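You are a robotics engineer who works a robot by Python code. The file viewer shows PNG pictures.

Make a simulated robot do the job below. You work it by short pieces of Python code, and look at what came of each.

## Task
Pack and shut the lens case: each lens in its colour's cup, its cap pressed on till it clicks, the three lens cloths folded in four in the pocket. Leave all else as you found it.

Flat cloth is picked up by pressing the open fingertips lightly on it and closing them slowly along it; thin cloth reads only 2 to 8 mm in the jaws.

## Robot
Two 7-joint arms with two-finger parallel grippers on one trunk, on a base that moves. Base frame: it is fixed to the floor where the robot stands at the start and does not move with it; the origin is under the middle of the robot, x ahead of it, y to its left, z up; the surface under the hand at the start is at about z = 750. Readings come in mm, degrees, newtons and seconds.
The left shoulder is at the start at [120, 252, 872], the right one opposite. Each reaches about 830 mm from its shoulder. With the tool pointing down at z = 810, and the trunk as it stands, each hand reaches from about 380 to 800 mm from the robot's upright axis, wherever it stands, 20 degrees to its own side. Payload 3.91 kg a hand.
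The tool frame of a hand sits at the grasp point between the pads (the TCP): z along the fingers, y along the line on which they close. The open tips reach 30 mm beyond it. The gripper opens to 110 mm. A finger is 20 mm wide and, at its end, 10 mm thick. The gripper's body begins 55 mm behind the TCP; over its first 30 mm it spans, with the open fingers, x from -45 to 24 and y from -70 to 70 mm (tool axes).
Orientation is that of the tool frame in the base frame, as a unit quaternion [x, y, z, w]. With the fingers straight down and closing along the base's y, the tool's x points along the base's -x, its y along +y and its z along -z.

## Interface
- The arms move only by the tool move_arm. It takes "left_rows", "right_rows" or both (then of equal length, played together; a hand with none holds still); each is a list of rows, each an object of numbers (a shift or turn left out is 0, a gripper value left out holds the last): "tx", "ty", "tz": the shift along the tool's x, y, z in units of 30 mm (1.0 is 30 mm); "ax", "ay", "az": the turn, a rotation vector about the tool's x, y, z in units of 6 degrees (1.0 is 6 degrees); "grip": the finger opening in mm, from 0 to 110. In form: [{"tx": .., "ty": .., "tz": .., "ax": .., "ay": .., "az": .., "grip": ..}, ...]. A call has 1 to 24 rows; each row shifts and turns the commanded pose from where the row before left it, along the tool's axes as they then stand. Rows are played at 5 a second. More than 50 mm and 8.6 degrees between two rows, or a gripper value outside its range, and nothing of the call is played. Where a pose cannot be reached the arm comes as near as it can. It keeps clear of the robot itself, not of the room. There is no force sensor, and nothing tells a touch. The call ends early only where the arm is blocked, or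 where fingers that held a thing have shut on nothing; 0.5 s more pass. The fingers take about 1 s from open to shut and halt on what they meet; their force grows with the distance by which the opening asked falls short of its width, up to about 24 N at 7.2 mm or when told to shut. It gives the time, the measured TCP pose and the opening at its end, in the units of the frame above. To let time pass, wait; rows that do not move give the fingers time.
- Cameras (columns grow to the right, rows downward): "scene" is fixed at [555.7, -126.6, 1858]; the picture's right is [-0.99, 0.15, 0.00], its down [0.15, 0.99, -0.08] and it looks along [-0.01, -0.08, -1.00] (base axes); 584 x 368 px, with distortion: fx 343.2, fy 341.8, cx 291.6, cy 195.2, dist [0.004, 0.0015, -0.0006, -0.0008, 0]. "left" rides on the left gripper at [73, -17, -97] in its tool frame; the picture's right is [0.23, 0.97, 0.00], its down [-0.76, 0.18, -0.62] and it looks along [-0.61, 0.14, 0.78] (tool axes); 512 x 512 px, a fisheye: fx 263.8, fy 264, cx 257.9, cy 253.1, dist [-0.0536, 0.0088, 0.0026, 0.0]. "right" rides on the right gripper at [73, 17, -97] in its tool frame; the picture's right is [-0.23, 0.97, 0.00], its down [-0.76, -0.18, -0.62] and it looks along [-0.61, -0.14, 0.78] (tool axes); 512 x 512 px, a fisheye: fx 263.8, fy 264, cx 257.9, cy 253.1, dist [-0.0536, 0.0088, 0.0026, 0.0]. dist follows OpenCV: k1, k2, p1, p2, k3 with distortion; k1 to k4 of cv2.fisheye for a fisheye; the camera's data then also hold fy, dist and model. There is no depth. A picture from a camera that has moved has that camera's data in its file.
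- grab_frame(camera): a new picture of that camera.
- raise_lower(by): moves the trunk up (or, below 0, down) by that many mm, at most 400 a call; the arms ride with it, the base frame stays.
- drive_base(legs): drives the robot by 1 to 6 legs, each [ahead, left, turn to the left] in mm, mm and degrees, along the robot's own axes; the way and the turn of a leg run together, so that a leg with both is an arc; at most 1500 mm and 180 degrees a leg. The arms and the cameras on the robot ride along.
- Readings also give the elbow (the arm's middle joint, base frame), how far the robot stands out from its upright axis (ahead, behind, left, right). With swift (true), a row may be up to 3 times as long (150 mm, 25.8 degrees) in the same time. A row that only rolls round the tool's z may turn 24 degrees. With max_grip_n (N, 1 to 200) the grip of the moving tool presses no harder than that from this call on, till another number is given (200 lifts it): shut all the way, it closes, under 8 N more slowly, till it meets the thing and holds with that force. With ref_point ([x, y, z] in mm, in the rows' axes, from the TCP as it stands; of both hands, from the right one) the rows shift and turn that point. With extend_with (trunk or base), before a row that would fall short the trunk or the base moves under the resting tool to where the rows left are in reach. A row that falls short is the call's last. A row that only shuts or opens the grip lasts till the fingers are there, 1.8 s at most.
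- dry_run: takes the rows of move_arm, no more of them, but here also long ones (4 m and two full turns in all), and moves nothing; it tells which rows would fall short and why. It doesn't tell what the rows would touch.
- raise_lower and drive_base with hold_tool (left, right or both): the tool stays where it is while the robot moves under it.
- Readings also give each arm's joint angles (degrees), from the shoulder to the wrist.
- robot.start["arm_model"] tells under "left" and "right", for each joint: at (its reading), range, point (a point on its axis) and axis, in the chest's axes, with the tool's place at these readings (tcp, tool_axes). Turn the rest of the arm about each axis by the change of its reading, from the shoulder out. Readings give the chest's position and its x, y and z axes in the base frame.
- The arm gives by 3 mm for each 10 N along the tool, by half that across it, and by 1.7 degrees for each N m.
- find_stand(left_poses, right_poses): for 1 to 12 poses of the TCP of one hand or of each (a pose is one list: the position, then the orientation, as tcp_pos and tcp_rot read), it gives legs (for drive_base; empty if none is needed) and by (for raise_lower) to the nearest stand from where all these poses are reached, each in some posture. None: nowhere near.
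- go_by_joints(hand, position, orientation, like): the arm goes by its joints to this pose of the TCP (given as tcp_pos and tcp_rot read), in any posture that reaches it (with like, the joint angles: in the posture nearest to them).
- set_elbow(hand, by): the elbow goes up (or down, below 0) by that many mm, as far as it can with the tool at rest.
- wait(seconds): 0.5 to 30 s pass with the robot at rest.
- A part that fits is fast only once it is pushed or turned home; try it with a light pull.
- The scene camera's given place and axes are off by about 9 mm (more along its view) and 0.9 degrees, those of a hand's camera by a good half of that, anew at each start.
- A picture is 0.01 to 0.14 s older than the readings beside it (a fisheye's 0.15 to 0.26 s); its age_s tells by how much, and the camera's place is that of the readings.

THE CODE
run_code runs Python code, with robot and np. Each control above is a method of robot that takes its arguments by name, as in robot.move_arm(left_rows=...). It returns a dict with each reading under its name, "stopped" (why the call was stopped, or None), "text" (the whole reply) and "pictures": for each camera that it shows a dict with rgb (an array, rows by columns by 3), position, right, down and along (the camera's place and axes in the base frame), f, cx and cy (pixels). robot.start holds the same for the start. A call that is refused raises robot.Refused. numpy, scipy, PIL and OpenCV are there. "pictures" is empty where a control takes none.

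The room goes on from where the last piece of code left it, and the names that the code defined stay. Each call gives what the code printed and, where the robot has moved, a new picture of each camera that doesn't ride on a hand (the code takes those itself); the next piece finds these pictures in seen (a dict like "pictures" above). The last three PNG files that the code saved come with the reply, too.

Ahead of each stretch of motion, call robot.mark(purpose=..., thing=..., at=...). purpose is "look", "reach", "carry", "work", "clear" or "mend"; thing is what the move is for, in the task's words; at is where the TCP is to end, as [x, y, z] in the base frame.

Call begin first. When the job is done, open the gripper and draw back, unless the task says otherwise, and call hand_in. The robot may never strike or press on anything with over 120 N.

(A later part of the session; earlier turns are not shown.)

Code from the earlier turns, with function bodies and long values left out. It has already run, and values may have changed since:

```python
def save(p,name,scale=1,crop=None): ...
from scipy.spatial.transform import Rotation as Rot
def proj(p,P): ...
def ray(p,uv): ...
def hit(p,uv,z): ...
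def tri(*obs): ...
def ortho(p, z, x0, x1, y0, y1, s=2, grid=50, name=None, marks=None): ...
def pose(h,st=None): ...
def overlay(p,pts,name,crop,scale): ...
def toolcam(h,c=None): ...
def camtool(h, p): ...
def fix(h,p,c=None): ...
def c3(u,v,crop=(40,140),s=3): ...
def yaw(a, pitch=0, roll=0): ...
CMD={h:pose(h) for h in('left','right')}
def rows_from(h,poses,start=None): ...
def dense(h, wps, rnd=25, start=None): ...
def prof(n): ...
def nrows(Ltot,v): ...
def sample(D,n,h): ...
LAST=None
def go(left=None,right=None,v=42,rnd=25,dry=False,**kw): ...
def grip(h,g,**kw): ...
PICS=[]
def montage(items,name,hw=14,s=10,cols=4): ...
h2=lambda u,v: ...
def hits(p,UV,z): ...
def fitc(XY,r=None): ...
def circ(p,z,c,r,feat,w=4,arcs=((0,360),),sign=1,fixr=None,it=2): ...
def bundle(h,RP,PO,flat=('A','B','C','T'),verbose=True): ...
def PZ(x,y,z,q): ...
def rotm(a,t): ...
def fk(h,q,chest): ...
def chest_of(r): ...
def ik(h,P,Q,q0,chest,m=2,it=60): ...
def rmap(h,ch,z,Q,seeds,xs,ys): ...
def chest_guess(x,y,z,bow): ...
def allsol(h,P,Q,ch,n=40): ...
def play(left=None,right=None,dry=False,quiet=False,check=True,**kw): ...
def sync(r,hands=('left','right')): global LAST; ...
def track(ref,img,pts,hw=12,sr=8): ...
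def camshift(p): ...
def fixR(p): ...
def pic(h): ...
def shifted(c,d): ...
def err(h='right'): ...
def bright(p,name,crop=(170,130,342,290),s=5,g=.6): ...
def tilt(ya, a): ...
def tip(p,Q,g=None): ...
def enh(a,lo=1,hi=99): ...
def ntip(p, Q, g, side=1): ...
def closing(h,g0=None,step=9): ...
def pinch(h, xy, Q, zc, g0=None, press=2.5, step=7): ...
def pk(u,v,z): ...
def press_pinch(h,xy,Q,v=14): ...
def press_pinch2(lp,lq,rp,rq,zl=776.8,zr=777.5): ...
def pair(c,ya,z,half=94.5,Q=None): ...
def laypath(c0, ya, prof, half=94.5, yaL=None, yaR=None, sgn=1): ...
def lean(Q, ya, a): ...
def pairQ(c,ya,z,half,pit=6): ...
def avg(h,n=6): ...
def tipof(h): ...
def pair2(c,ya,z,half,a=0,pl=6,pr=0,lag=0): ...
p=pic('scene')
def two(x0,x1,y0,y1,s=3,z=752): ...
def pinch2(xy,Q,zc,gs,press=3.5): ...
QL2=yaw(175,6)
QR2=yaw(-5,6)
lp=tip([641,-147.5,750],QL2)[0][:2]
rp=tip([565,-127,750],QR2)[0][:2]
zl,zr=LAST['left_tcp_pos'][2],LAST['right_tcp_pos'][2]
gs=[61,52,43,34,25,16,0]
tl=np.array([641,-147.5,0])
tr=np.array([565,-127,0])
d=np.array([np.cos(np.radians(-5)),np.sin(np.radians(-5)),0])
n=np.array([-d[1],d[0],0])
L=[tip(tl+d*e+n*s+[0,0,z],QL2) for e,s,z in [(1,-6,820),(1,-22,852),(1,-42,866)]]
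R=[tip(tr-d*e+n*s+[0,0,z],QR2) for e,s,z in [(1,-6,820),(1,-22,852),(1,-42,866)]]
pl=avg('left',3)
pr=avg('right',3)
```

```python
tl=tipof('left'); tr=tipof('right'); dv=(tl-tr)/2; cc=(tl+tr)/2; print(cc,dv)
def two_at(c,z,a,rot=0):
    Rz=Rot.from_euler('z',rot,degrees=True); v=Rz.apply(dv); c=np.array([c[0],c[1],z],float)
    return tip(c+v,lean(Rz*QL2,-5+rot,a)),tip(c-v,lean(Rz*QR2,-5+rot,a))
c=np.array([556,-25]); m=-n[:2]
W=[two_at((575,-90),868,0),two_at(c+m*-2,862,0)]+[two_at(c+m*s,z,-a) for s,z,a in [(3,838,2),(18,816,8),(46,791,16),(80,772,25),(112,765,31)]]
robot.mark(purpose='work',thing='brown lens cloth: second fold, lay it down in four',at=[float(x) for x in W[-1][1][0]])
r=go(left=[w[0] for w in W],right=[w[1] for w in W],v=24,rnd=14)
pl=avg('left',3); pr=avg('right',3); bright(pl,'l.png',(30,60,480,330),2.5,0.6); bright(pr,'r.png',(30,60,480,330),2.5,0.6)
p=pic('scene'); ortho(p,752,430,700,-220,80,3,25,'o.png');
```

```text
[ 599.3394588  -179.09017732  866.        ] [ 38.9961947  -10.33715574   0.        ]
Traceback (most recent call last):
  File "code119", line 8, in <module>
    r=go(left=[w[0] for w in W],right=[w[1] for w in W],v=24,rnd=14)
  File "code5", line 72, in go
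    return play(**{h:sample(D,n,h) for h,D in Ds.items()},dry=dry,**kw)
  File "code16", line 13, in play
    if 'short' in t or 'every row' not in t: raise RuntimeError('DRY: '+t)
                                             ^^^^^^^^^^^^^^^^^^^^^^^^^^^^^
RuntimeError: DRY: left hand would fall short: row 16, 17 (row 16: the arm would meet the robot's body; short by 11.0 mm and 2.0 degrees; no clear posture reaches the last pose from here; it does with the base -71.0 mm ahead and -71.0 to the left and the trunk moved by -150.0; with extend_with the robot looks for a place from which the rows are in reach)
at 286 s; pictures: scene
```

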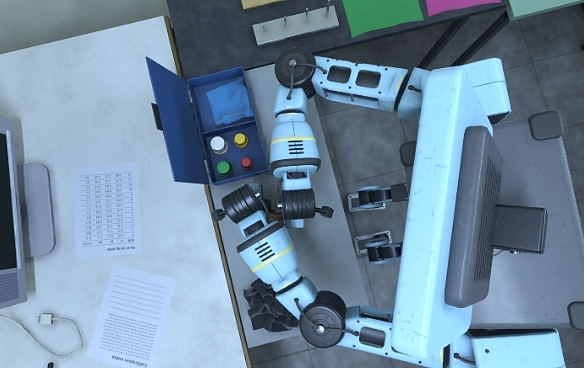

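```python
def plan2(c,rot,amax):
    c=np.array(c,float); m=-np.array([-np.sin(np.radians(-5+rot)),np.cos(np.radians(-5+rot))])
    mid=(cc[:2]+c)/2
    W=[two_at(mid,868,0,rot/2),two_at(c+m*-2,862,0,rot)]+[two_at(c+m*s,z,-a*amax/31,rot) for s,z,a in [(3,838,2),(18,816,8),(46,791,16),(80,772,25),(110,765,31)]]
    W2=W+[two_at(c+m*140,775,-amax*.8,rot),two_at(c+m*145,815,-amax*.4,rot)]
    return W,W2
def reach(W):
    Ds={h:dense(h,[w[i] for w in W]) for i,h in enumerate(('left','right'))}
    return robot.dry_run(**{h+'_rows':rows_from(h,[(a,b,None) for a,b,_ in sample(Ds[h],24,h)]) for h in Ds})['text']
for c,rot,am_ in [((556,-25),0,20),((530,0),0,25),((530,0),0,31),((510,25),0,31),((510,25),0,25),((510,0),20,31),((500,10),25,31),((540,0),-15,28)]:
    print(c,rot,am_,reach(plan2(c,rot,am_)[1])[:130])
```

```text
(556, -25) 0 20 every row is in reach
(530, 0) 0 25 every row is in reach
(530, 0) 0 31 every row is in reach
(510, 25) 0 31 every row is in reach
(510, 25) 0 25 every row is in reach
(510, 0) 20 31 every row is in reach
(500, 10) 25 31 every row is in reach
(540, 0) -15 28 left hand would fall short: row 11, 13 (row 11: the arm would meet the other arm; short by 12.0 mm and 1.0 degrees; the last pose
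at 286 s; pictures: scene
```

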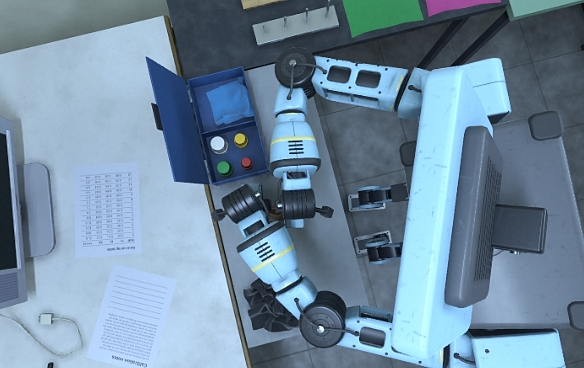

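```python
W,W2=plan2((528,0),6,31); print(reach(W2))
robot.mark(purpose='work',thing='brown lens cloth: second fold, lay it down in four',at=[float(x) for x in W[-1][1][0]])
r=go(left=[w[0] for w in W],right=[w[1] for w in W],v=24,rnd=14)
pl=avg('left',3); pr=avg('right',3); bright(pl,'l.png',(30,60,480,330),2.5,0.6); bright(pr,'r.png',(30,60,480,330),2.5,0.6)
p=pic('scene'); ortho(p,752,430,700,-220,80,3,25,'o.png');
```

```text
every row is in reach
left t=290.5 [ 572.9 -130.5  789.2] err [-0.3  1.  -1.4] [-0.  -0.1  0.3] grip 2.9 J [94.7, -17.2, -102.5, 54.7, -103.4, 105.5, 78.8]
right t=290.5 [ 486.9 -119.5  792.1] err [-0.3 -0.3  1.5] [-0.4  0.  -0.1] grip 2.9 J [78.8, 40.2, -91.5, 125.3, 48.4, -55.2, 89.0]
at 291 s; pictures: scene, l.png, r.png, o.png
```

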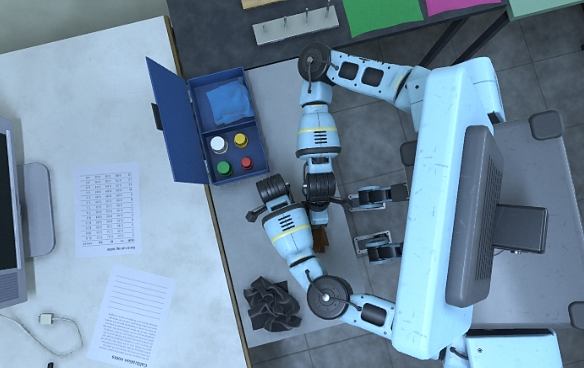

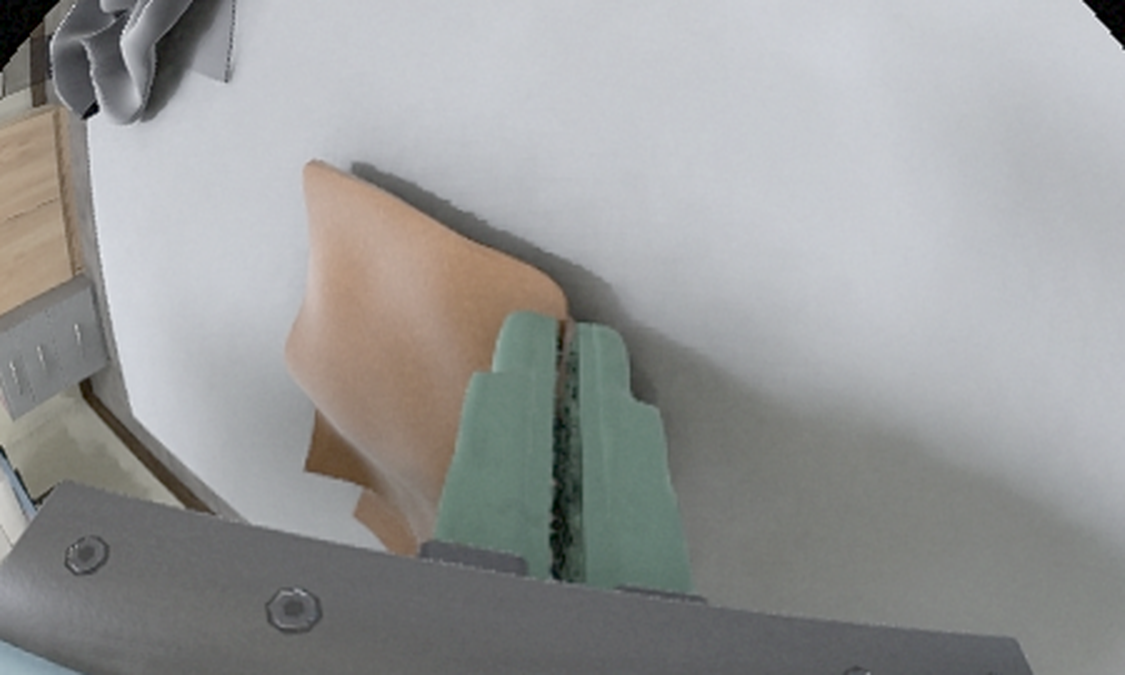

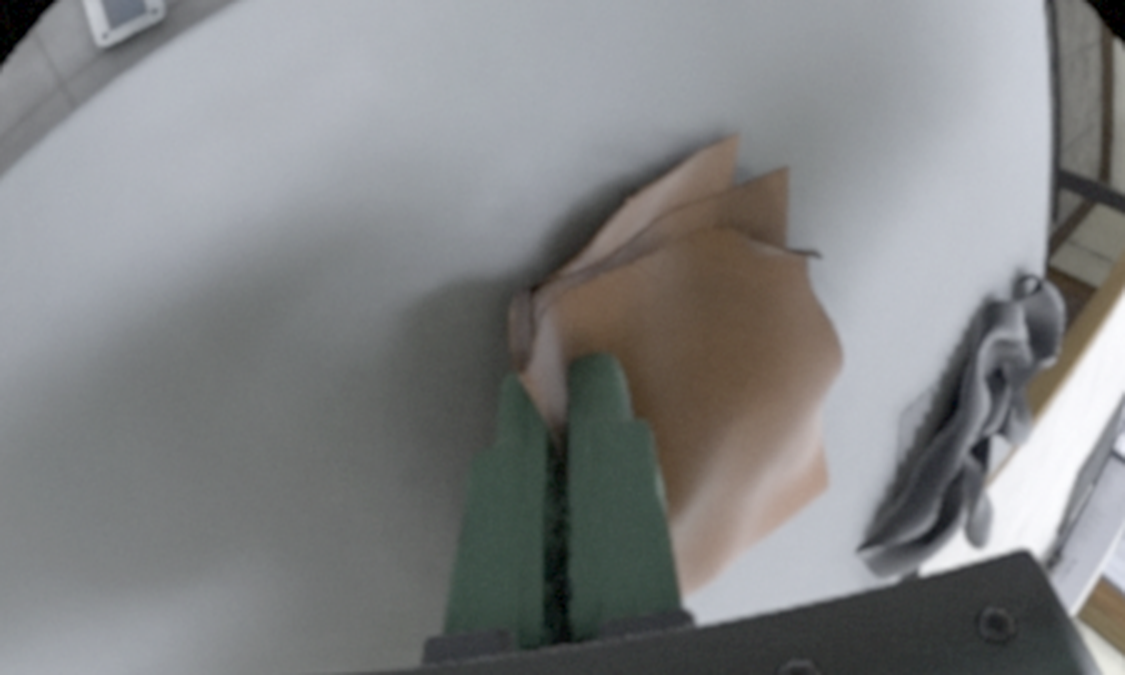

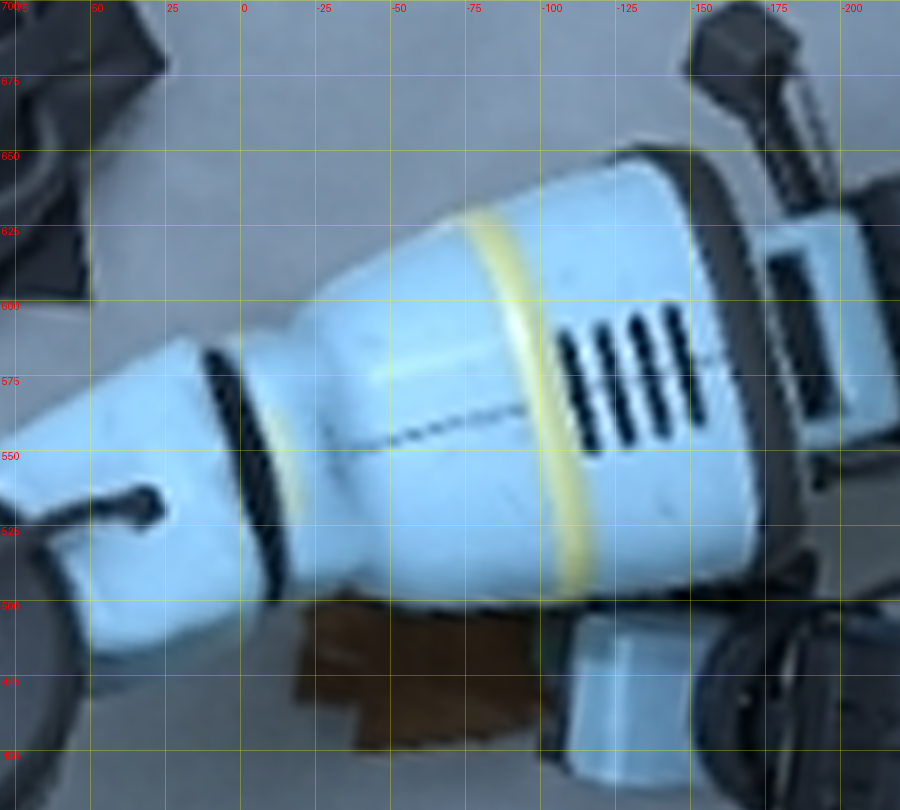

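```python
robot.mark(purpose='clear',thing='brown lens cloth: let go after the second fold',at=[500,-170,880])
play(left=[(CMD['left'][0],CMD['left'][1],26)],right=[(CMD['right'][0],CMD['right'][1],26)],quiet=True)
a,b=W2[-2],W2[-1]
Lw=[a[0],b[0],([610,-130,890],yaw(178,4),26),([625,0,915],yaw(150,0),0)]
Rw=[a[1],b[1],([487,-160,880],yaw(1,2),26),([490,-150,890],yaw(1,0),26)]
r=go(left=Lw,right=Rw,v=34,rnd=12)
pl=avg('left',3); pr=avg('right',3); bright(pl,'l.png',(0,0,512,400),2.2,0.6); bright(pr,'r.png',(180,60,500,330),3.5,0.6)
p=avg('scene',3); ortho(p,752,420,660,-200,40,4,25,'o.png');
```

```text
left t=294.4 [6.257e+02 9.000e-01 9.141e+02] err [ 0.7  0.9 -0.9] [0.4 0.  0.1] grip 0.0 J [104.5, 24.8, -85.4, 100.2, -99.5, 92.1, 45.0]
right t=294.4 [ 489.9 -149.8  892. ] err [-0.1  0.2  2. ] [ 0.1  0.  -0.3] grip 25.7 J [99.2, 28.2, -88.6, 126.7, 75.2, -93.3, 97.1]
at 294 s; pictures: scene, l.png, r.png, o.png
```

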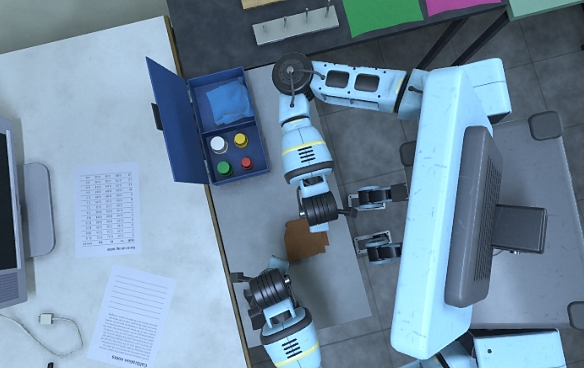

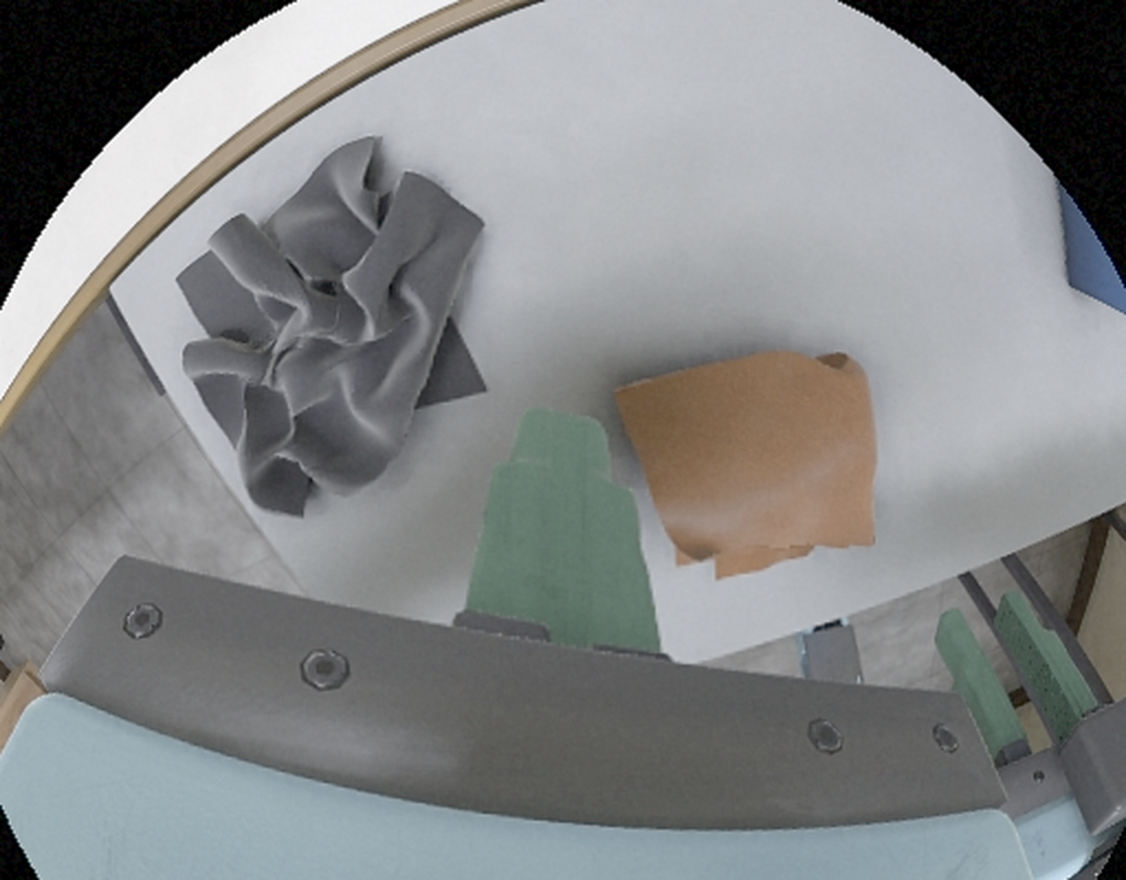

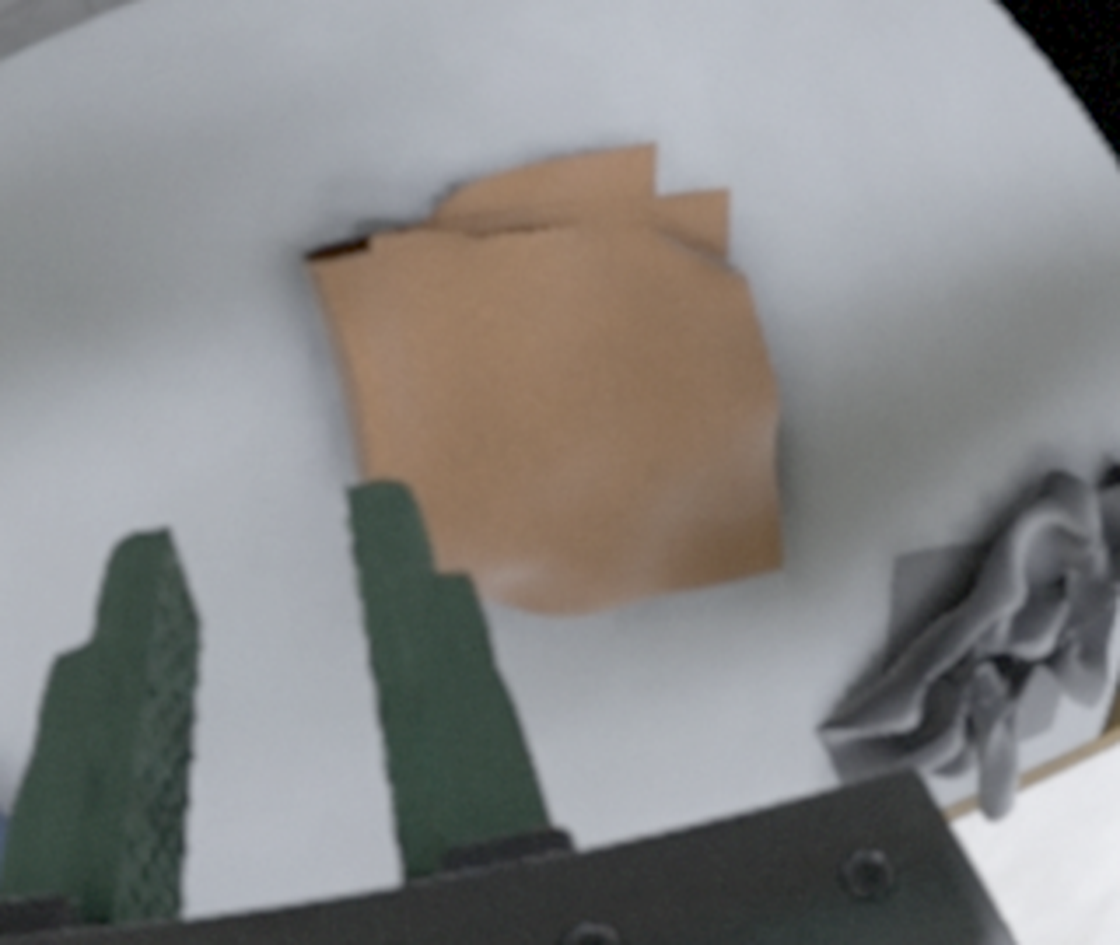

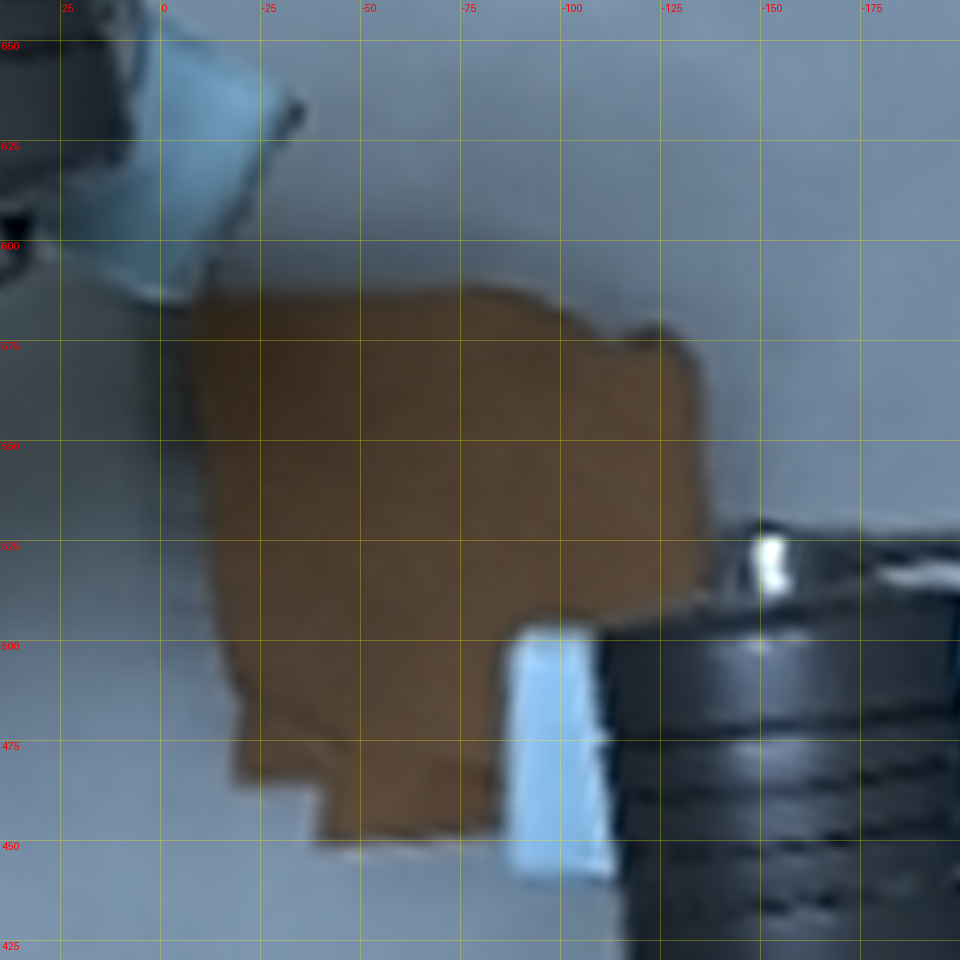

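```python
idx=[i for i,(h,p,r) in enumerate(PICS) if h=='right' and r['right_tcp_pos'][1]<-380 and r['right_tcp_pos'][0]>600 and r['t']>120]
for i in idx[-12:]: print(i,PICS[i][2]['t'],PICS[i][2]['right_tcp_pos'],PICS[i][2]['right_grip_width'])
pb=fixR(PICS[idx[-1]][1]); bright(pb,'b1.png',(0,0,512,400),2.2,0.7)
ortho(p,760,620,840,-650,-430,4,25,'o.png');
ortho(pb,760,620,840,-650,-430,4,25,'o2.png');
```

```text
82 179.4 [736.8, -593.3, 917.0] 2.2
83 182.9 [723.7, -485.1, 792.7] 2.2
84 184.9 [722.6, -525.2, 889.3] 69.5
85 188.7 [694.4, -540.5, 890.8] 69.5
at 294 s; pictures: b1.png, o.png, o2.png
```

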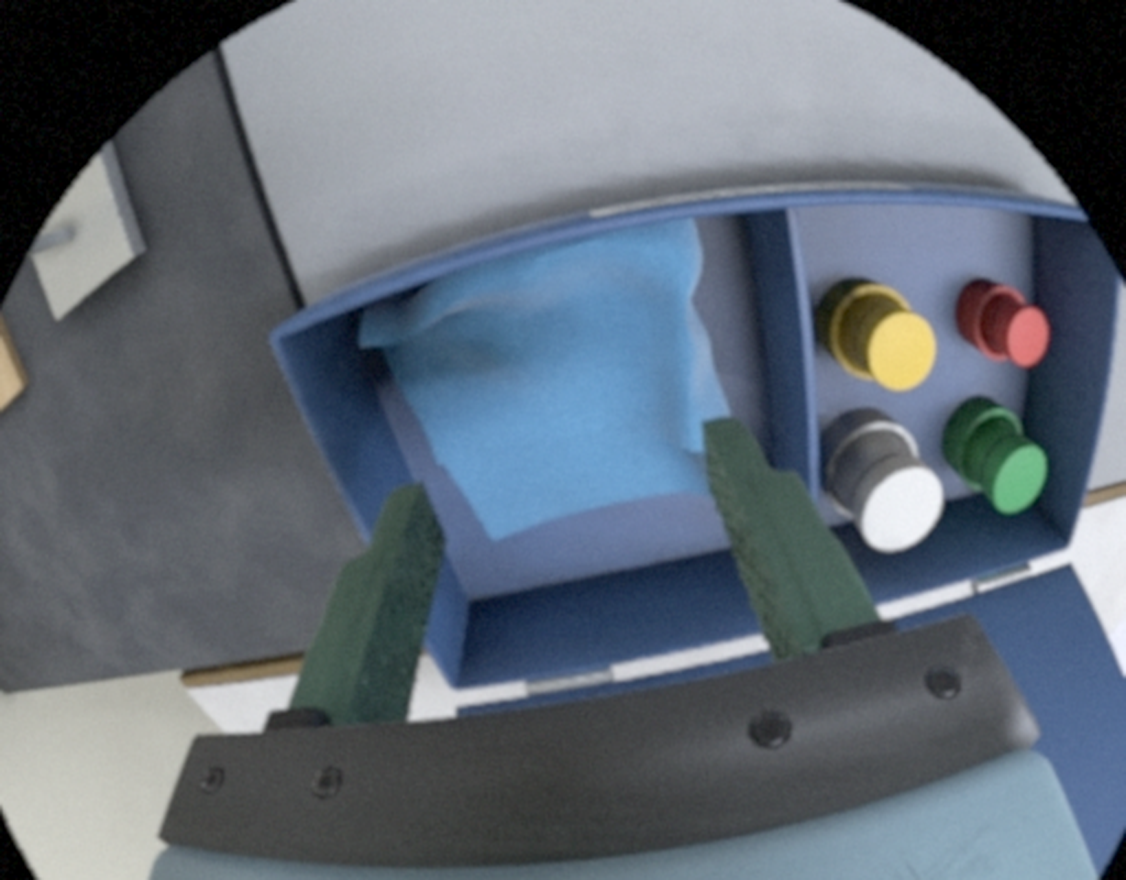

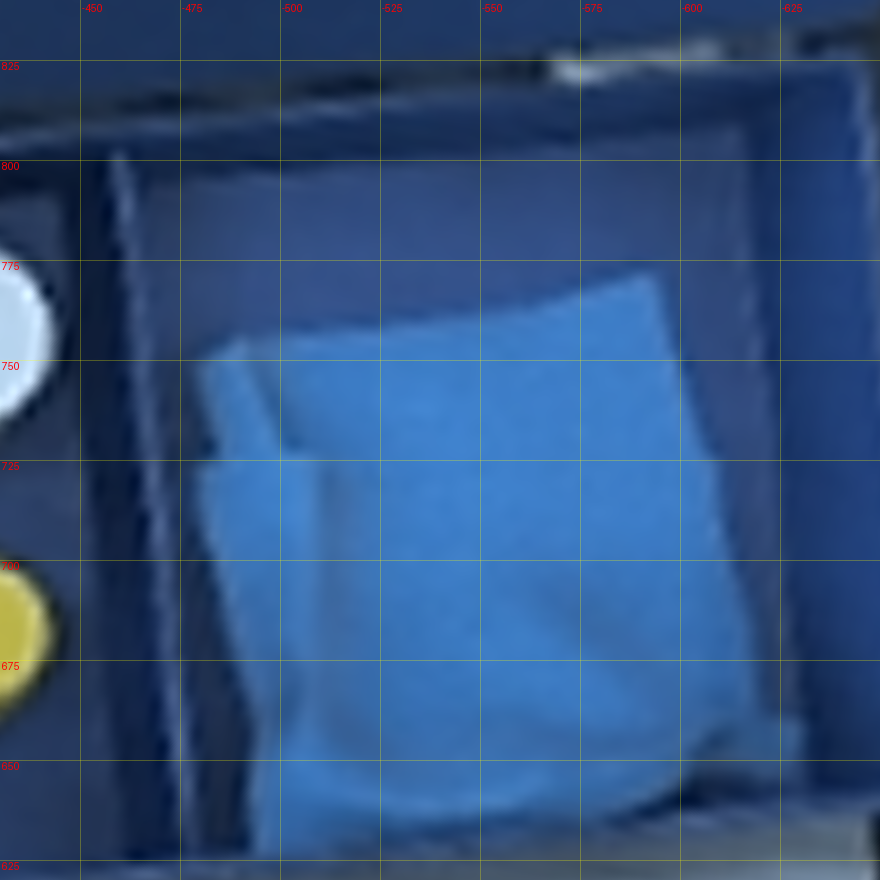

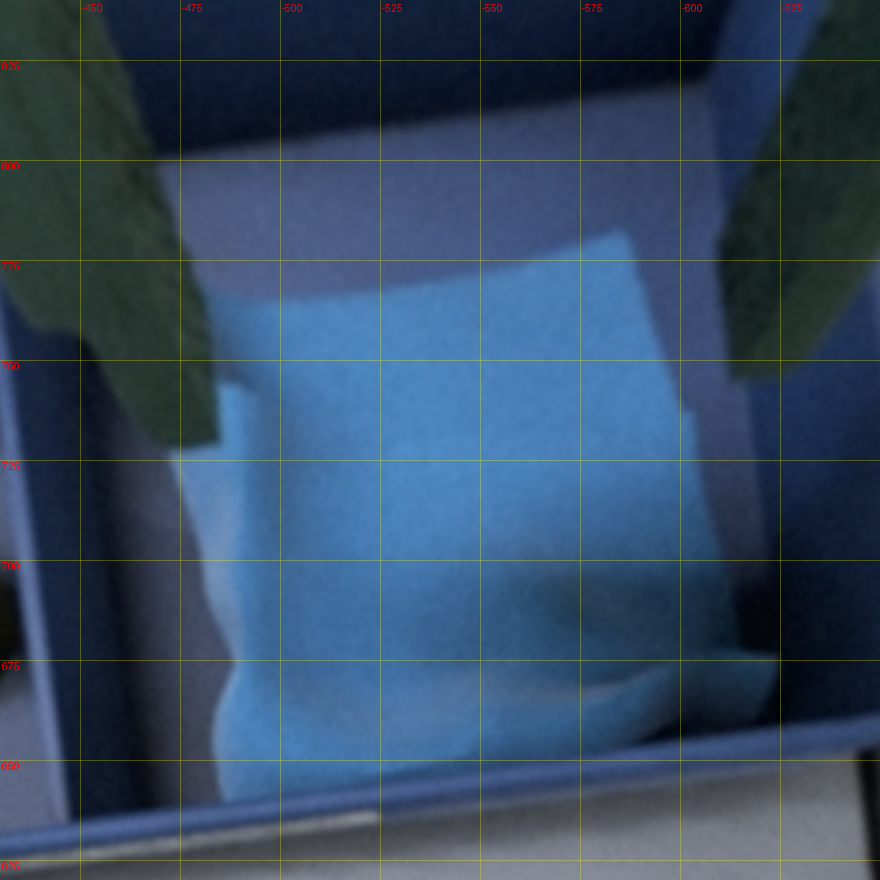

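```python
robot.mark(purpose='mend',thing='blue lens cloth: take it out to refold it',at=[750,-490,783])
r=go(right=[([560,-300,925],yaw(5),36),([700,-470,915],yaw(7),36),([735,-505,872],yaw(7),36)],left=[([610,90,925],yaw(125),0),([580,130,920],yaw(110),0)],v=44,rnd=25)
pr=avg('right',4); bright(pr,'r.png',(60,60,460,330),3,0.7); ortho(pr,758,620,840,-650,-430,4,25,'o.png');
```

```text
left t=297.5 [579.8 130.8 919.7] err [-0.2  0.8 -0.3] [ 0.1 -0.3  0.1] grip 0.0 J [104.3, 49.0, -85.3, 119.0, -98.2, 90.4, -0.2]
right t=297.5 [ 734.4 -504.9  874.7] err [-0.6  0.1  2.7] [-0.1  0.1 -0. ] grip 35.9 J [101.6, 50.8, -83.4, 68.2, 83.5, -83.4, 10.3]
at 297 s; pictures: scene, r.png, o.png
```

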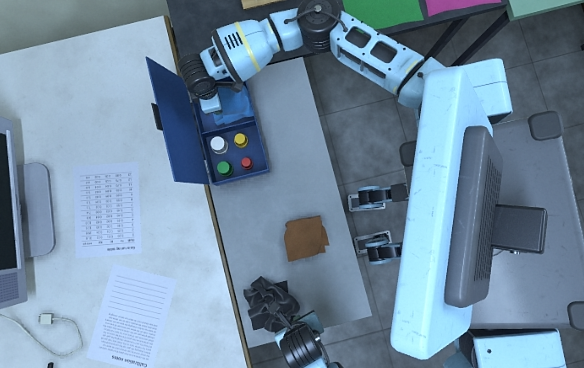

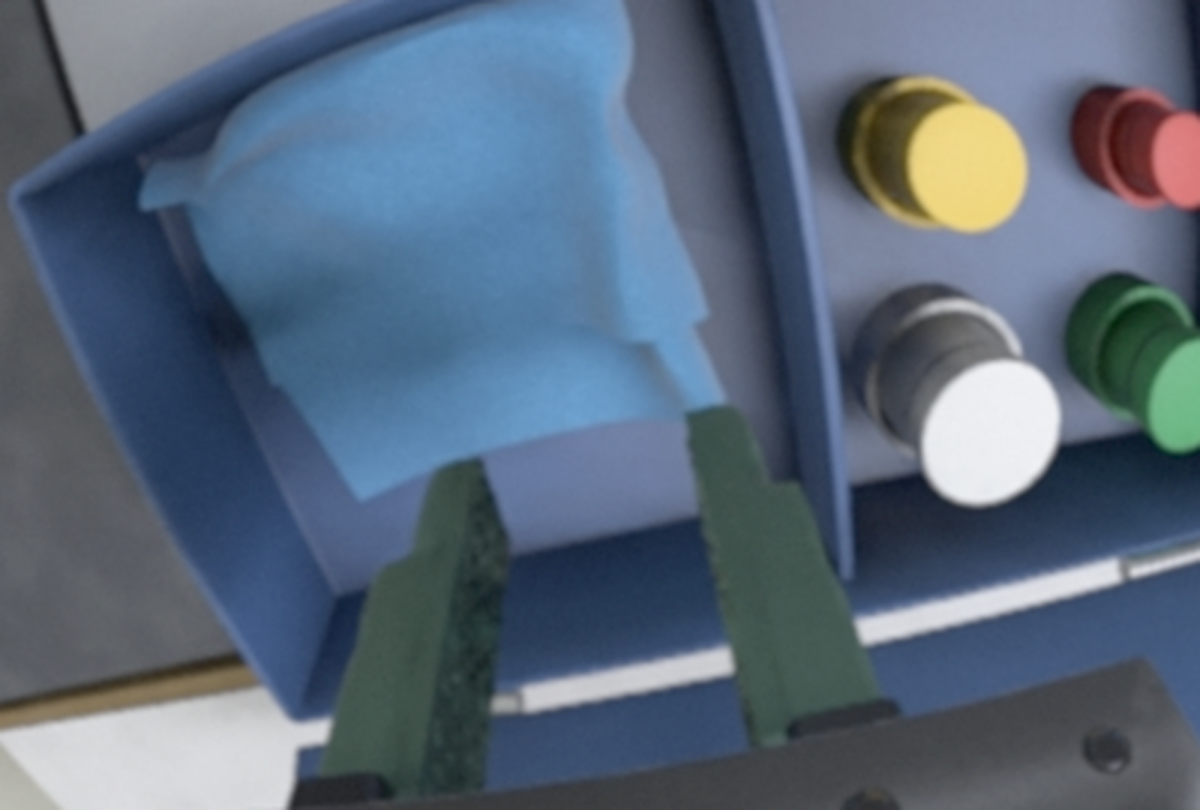

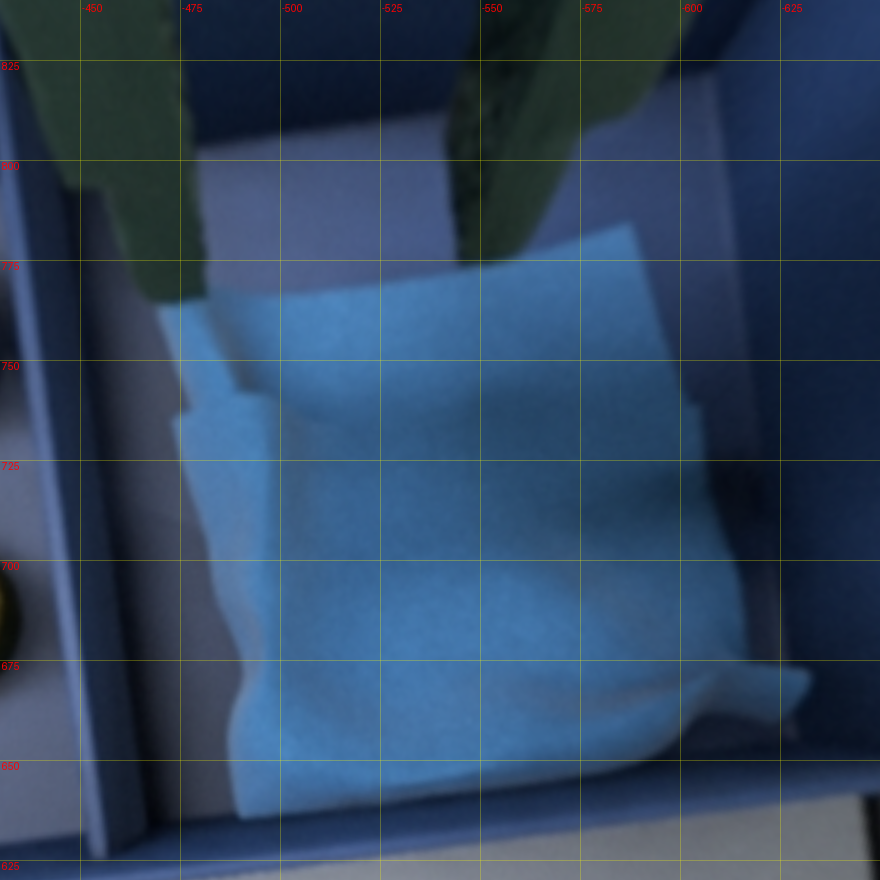

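```python
Q=tilt(7,6)
r=go(right=[tip([752,-487,815],Q,32),tip([754,-486.5,780],Q,32),tip([754,-486.5,752.5],Q,32)],v=14,rnd=6)
pr=avg('right',3); bright(pr,'r0.png',(130,80,380,300),4,0.7)
P=CMD['right'][0]; zc=LAST['right_tcp_pos'][2]; print(zc-P[2])
if 2.5<zc-P[2]<9:
    r=play(right=pinch2(P[:2],Q,zc,[24,16,0],press=4))
    pr=avg('right',3); bright(pr,'r.png',(130,80,380,300),4,0.7)
```

```text
right t=299.6 [ 753.9 -489.7  788.5] err [-0.5 -0.1  6.2] [-0.3  0.1 -0.1] grip 31.5 J [93.1, 41.0, -80.4, 49.7, 86.5, -75.6, 0.1]
6.1643431389518355
right t=300.8 [ 754.2 -489.9  787.6] err [-0.2 -0.3  3.1] [-0.3  0.1 -0.1] grip 2.2 J [93.0, 41.1, -80.4, 49.9, 86.4, -75.5, 0.3]
at 301 s; pictures: scene, r0.png, r.png
```

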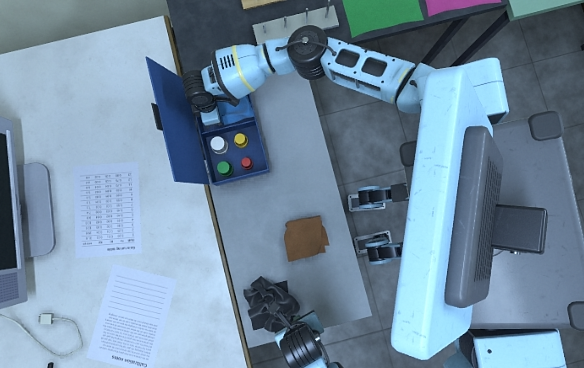

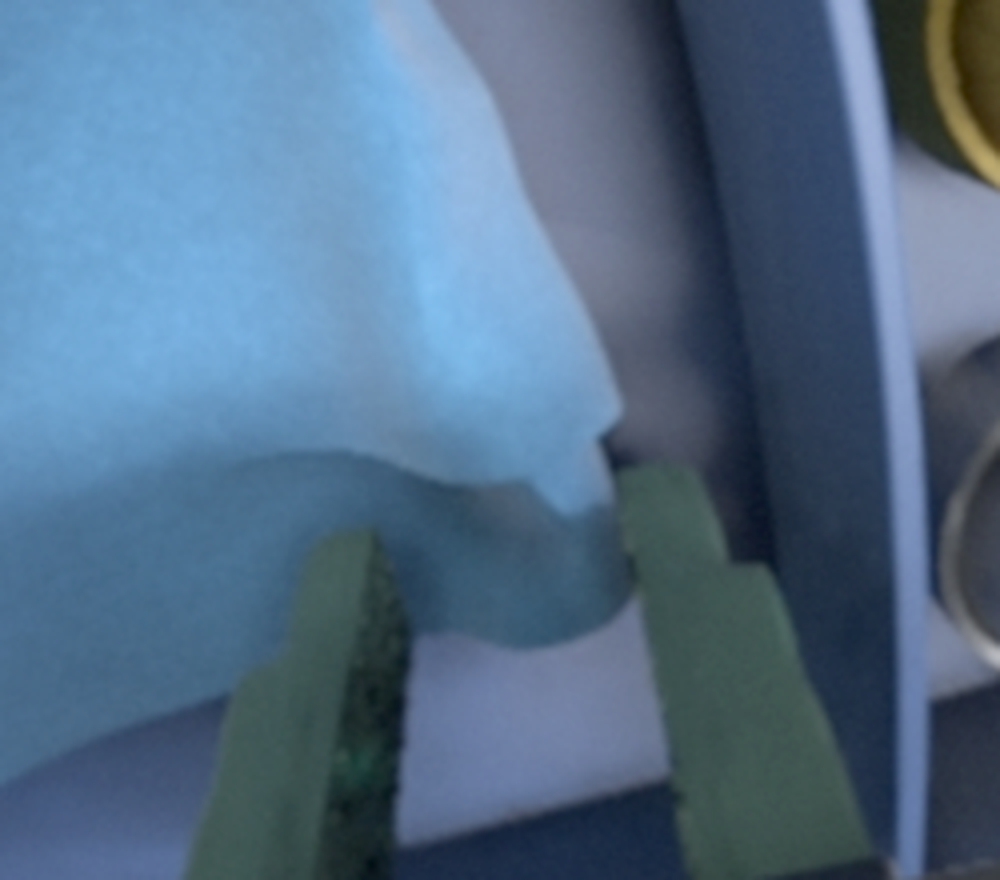

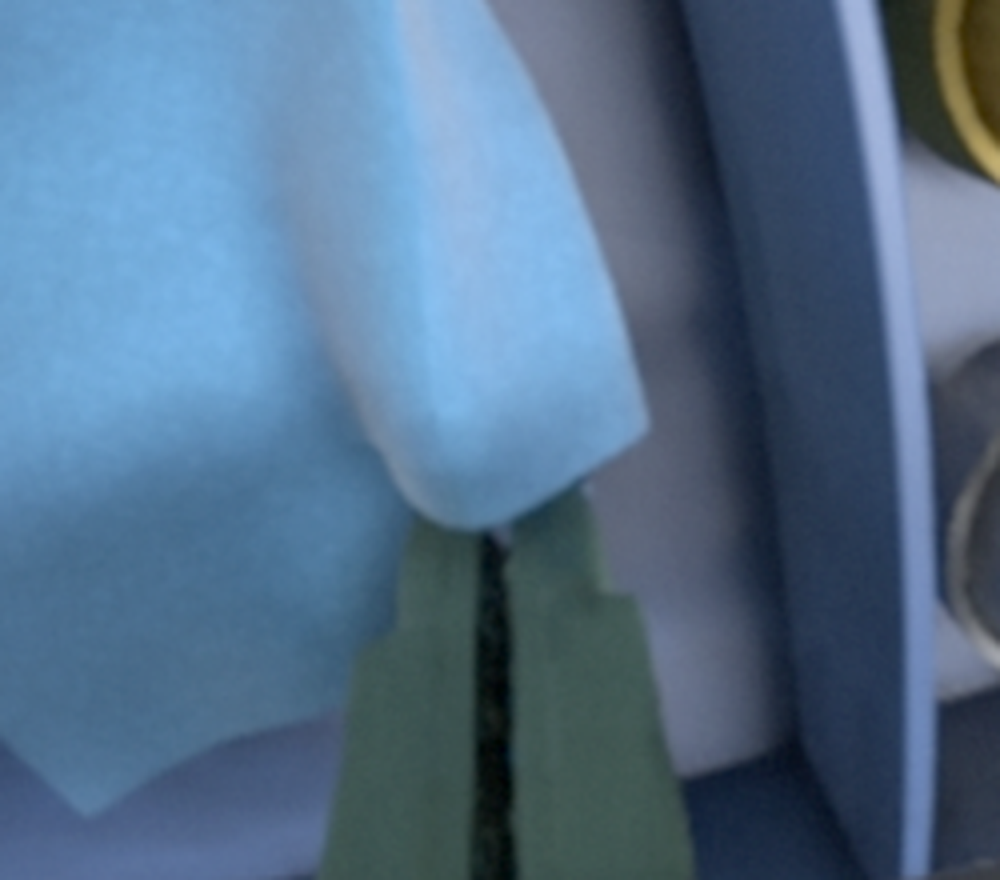

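```python
Wr=[tip([748,-500,800],tilt(7,4)),tip([720,-525,900],yaw(12)),tip([705,-520,1020],yaw(30)),tip([690,-470,1095],yaw(50))]
robot.mark(purpose='mend',thing='blue lens cloth: lift it out of the pocket',at=[690,-470,1125])
r=go(right=Wr,v=36,rnd=20)
pr=avg('right',2); bright(pr,'r.png',(0,0,512,400),2,0.7)
```

```text
right t=303.9 [ 690.2 -469.7 1126.6] err [0.2 0.3 1.6] [-0.   0.4  0.1] grip 2.2 J [129.1, 53.5, -84.0, 79.8, 95.6, -109.0, -22.3]
at 305 s; pictures: scene, r.png
```

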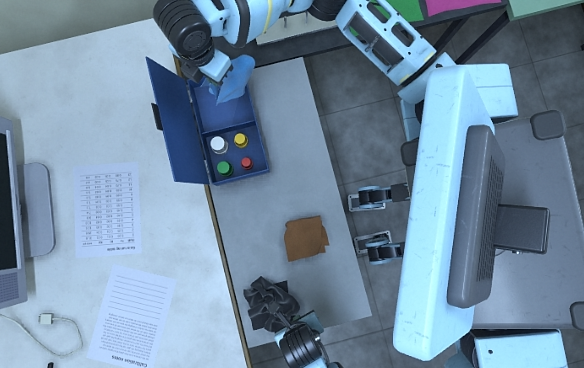

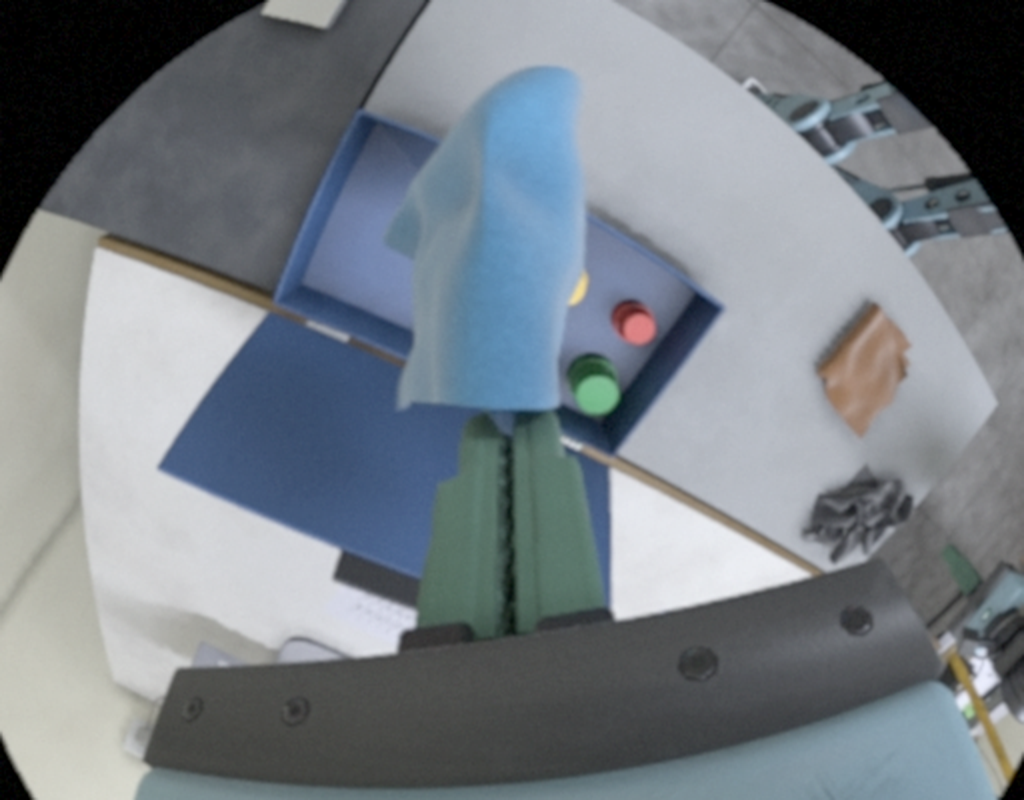

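```python
Wr=[tip([680,-360,1090],yaw(72,25)),tip([675,-235,1075],yaw(90,70))]
robot.mark(purpose='mend',thing='blue lens cloth: let it drop open over the table',at=[float(x) for x in Wr[-1][0]])
r=go(right=Wr,v=46,rnd=20)
pr=avg('right',2); bright(pr,'r.png',(0,0,512,400),2,0.7); pl=avg('left',2); bright(pl,'l.png',(0,0,512,400),2,0.7); save(avg('scene',2),'s.png',5,(170,120,330,280))
```

```text
right t=307.6 [ 675.2 -262.6 1087.6] err [0.2 0.6 2.3] [0.  0.1 0. ] grip 2.2 J [96.0, 55.8, -63.4, 93.6, 140.5, -63.0, -65.4]
at 309 s; pictures: scene, r.png, l.png, s.png
```

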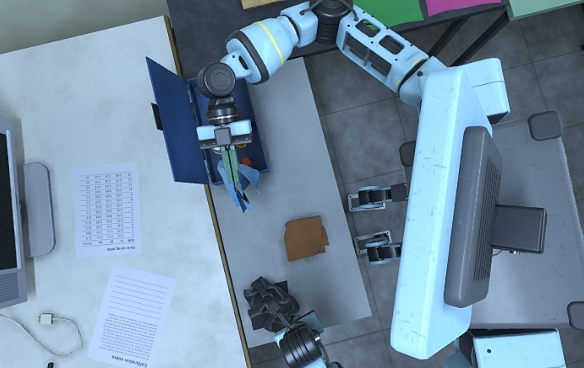

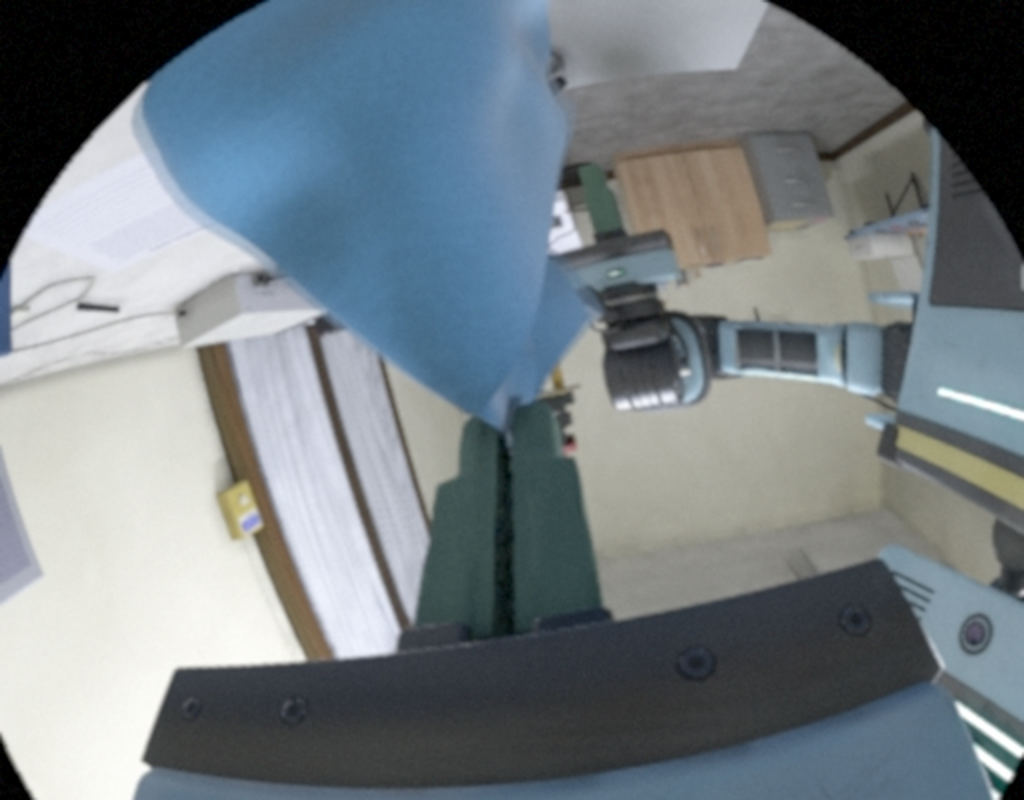

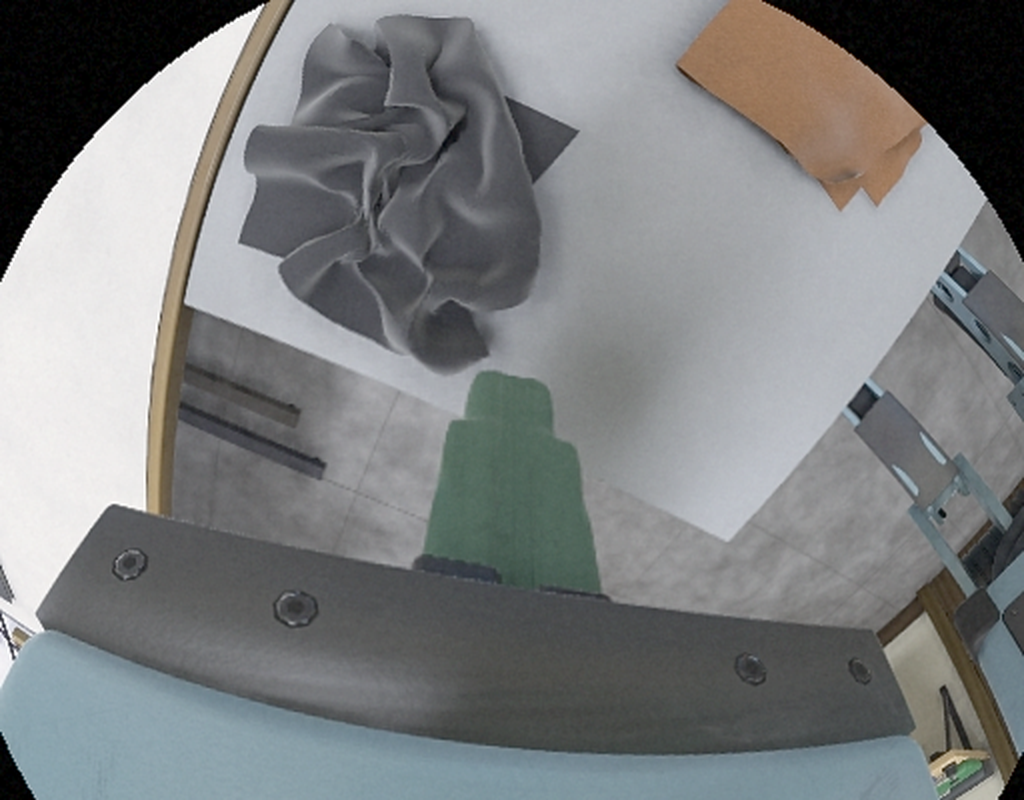

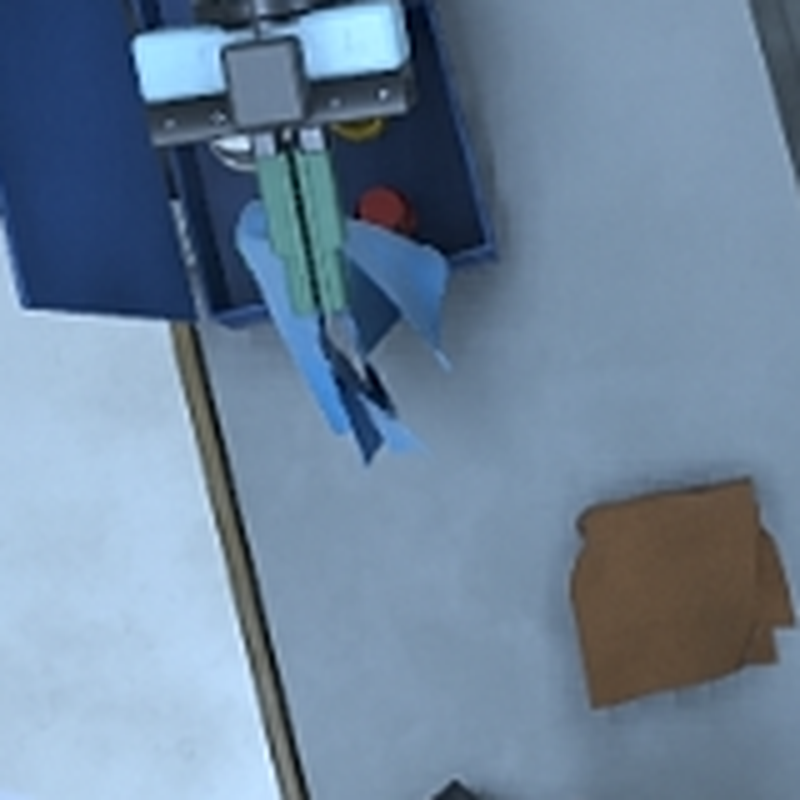

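```python
ps=avg('scene',5); save(ps,'s.png',14,(210,150,270,220))
for nm,uv in dict(near=(260,194),farA=(255,210),farB=(243.6,212.6),farC=(238,206),ridgeF=(219,162),nearB=(259,172),tip=(233,183)).items():
    print(nm,[hit(ps,uv,z).round() for z in (800,900,980,1075)])
```

```text
near [array([ 639., -230.,  800.]), array([ 631., -220.,  900.]), array([ 625., -212.,  980.]), array([ 617., -203., 1075.])]
farA [array([ 661., -183.,  800.]), array([ 651., -178.,  900.]), array([ 643., -173.,  980.]), array([ 634., -168., 1075.])]
farB [array([ 697., -180.,  800.]), array([ 684., -175.,  900.]), array([ 673., -171.,  980.]), array([ 660., -166., 1075.])]
farC [array([ 711., -203.,  800.]), array([ 697., -196.,  900.]), array([ 685., -190.,  980.]), array([ 671., -183., 1075.])]
ridgeF [array([ 751., -348.,  800.]), array([ 732., -327.,  900.]), array([ 718., -310.,  980.]), array([ 700., -291., 1075.])]
nearB [array([ 632., -298.,  800.]), array([ 625., -282.,  900.]), array([ 619., -269.,  980.]), array([ 612., -254., 1075.])]
tip [array([ 717., -276.,  800.]), array([ 702., -262.,  900.]), array([ 689., -251.,  980.]), array([ 675., -237., 1075.])]
at 309 s; pictures: s.png
```

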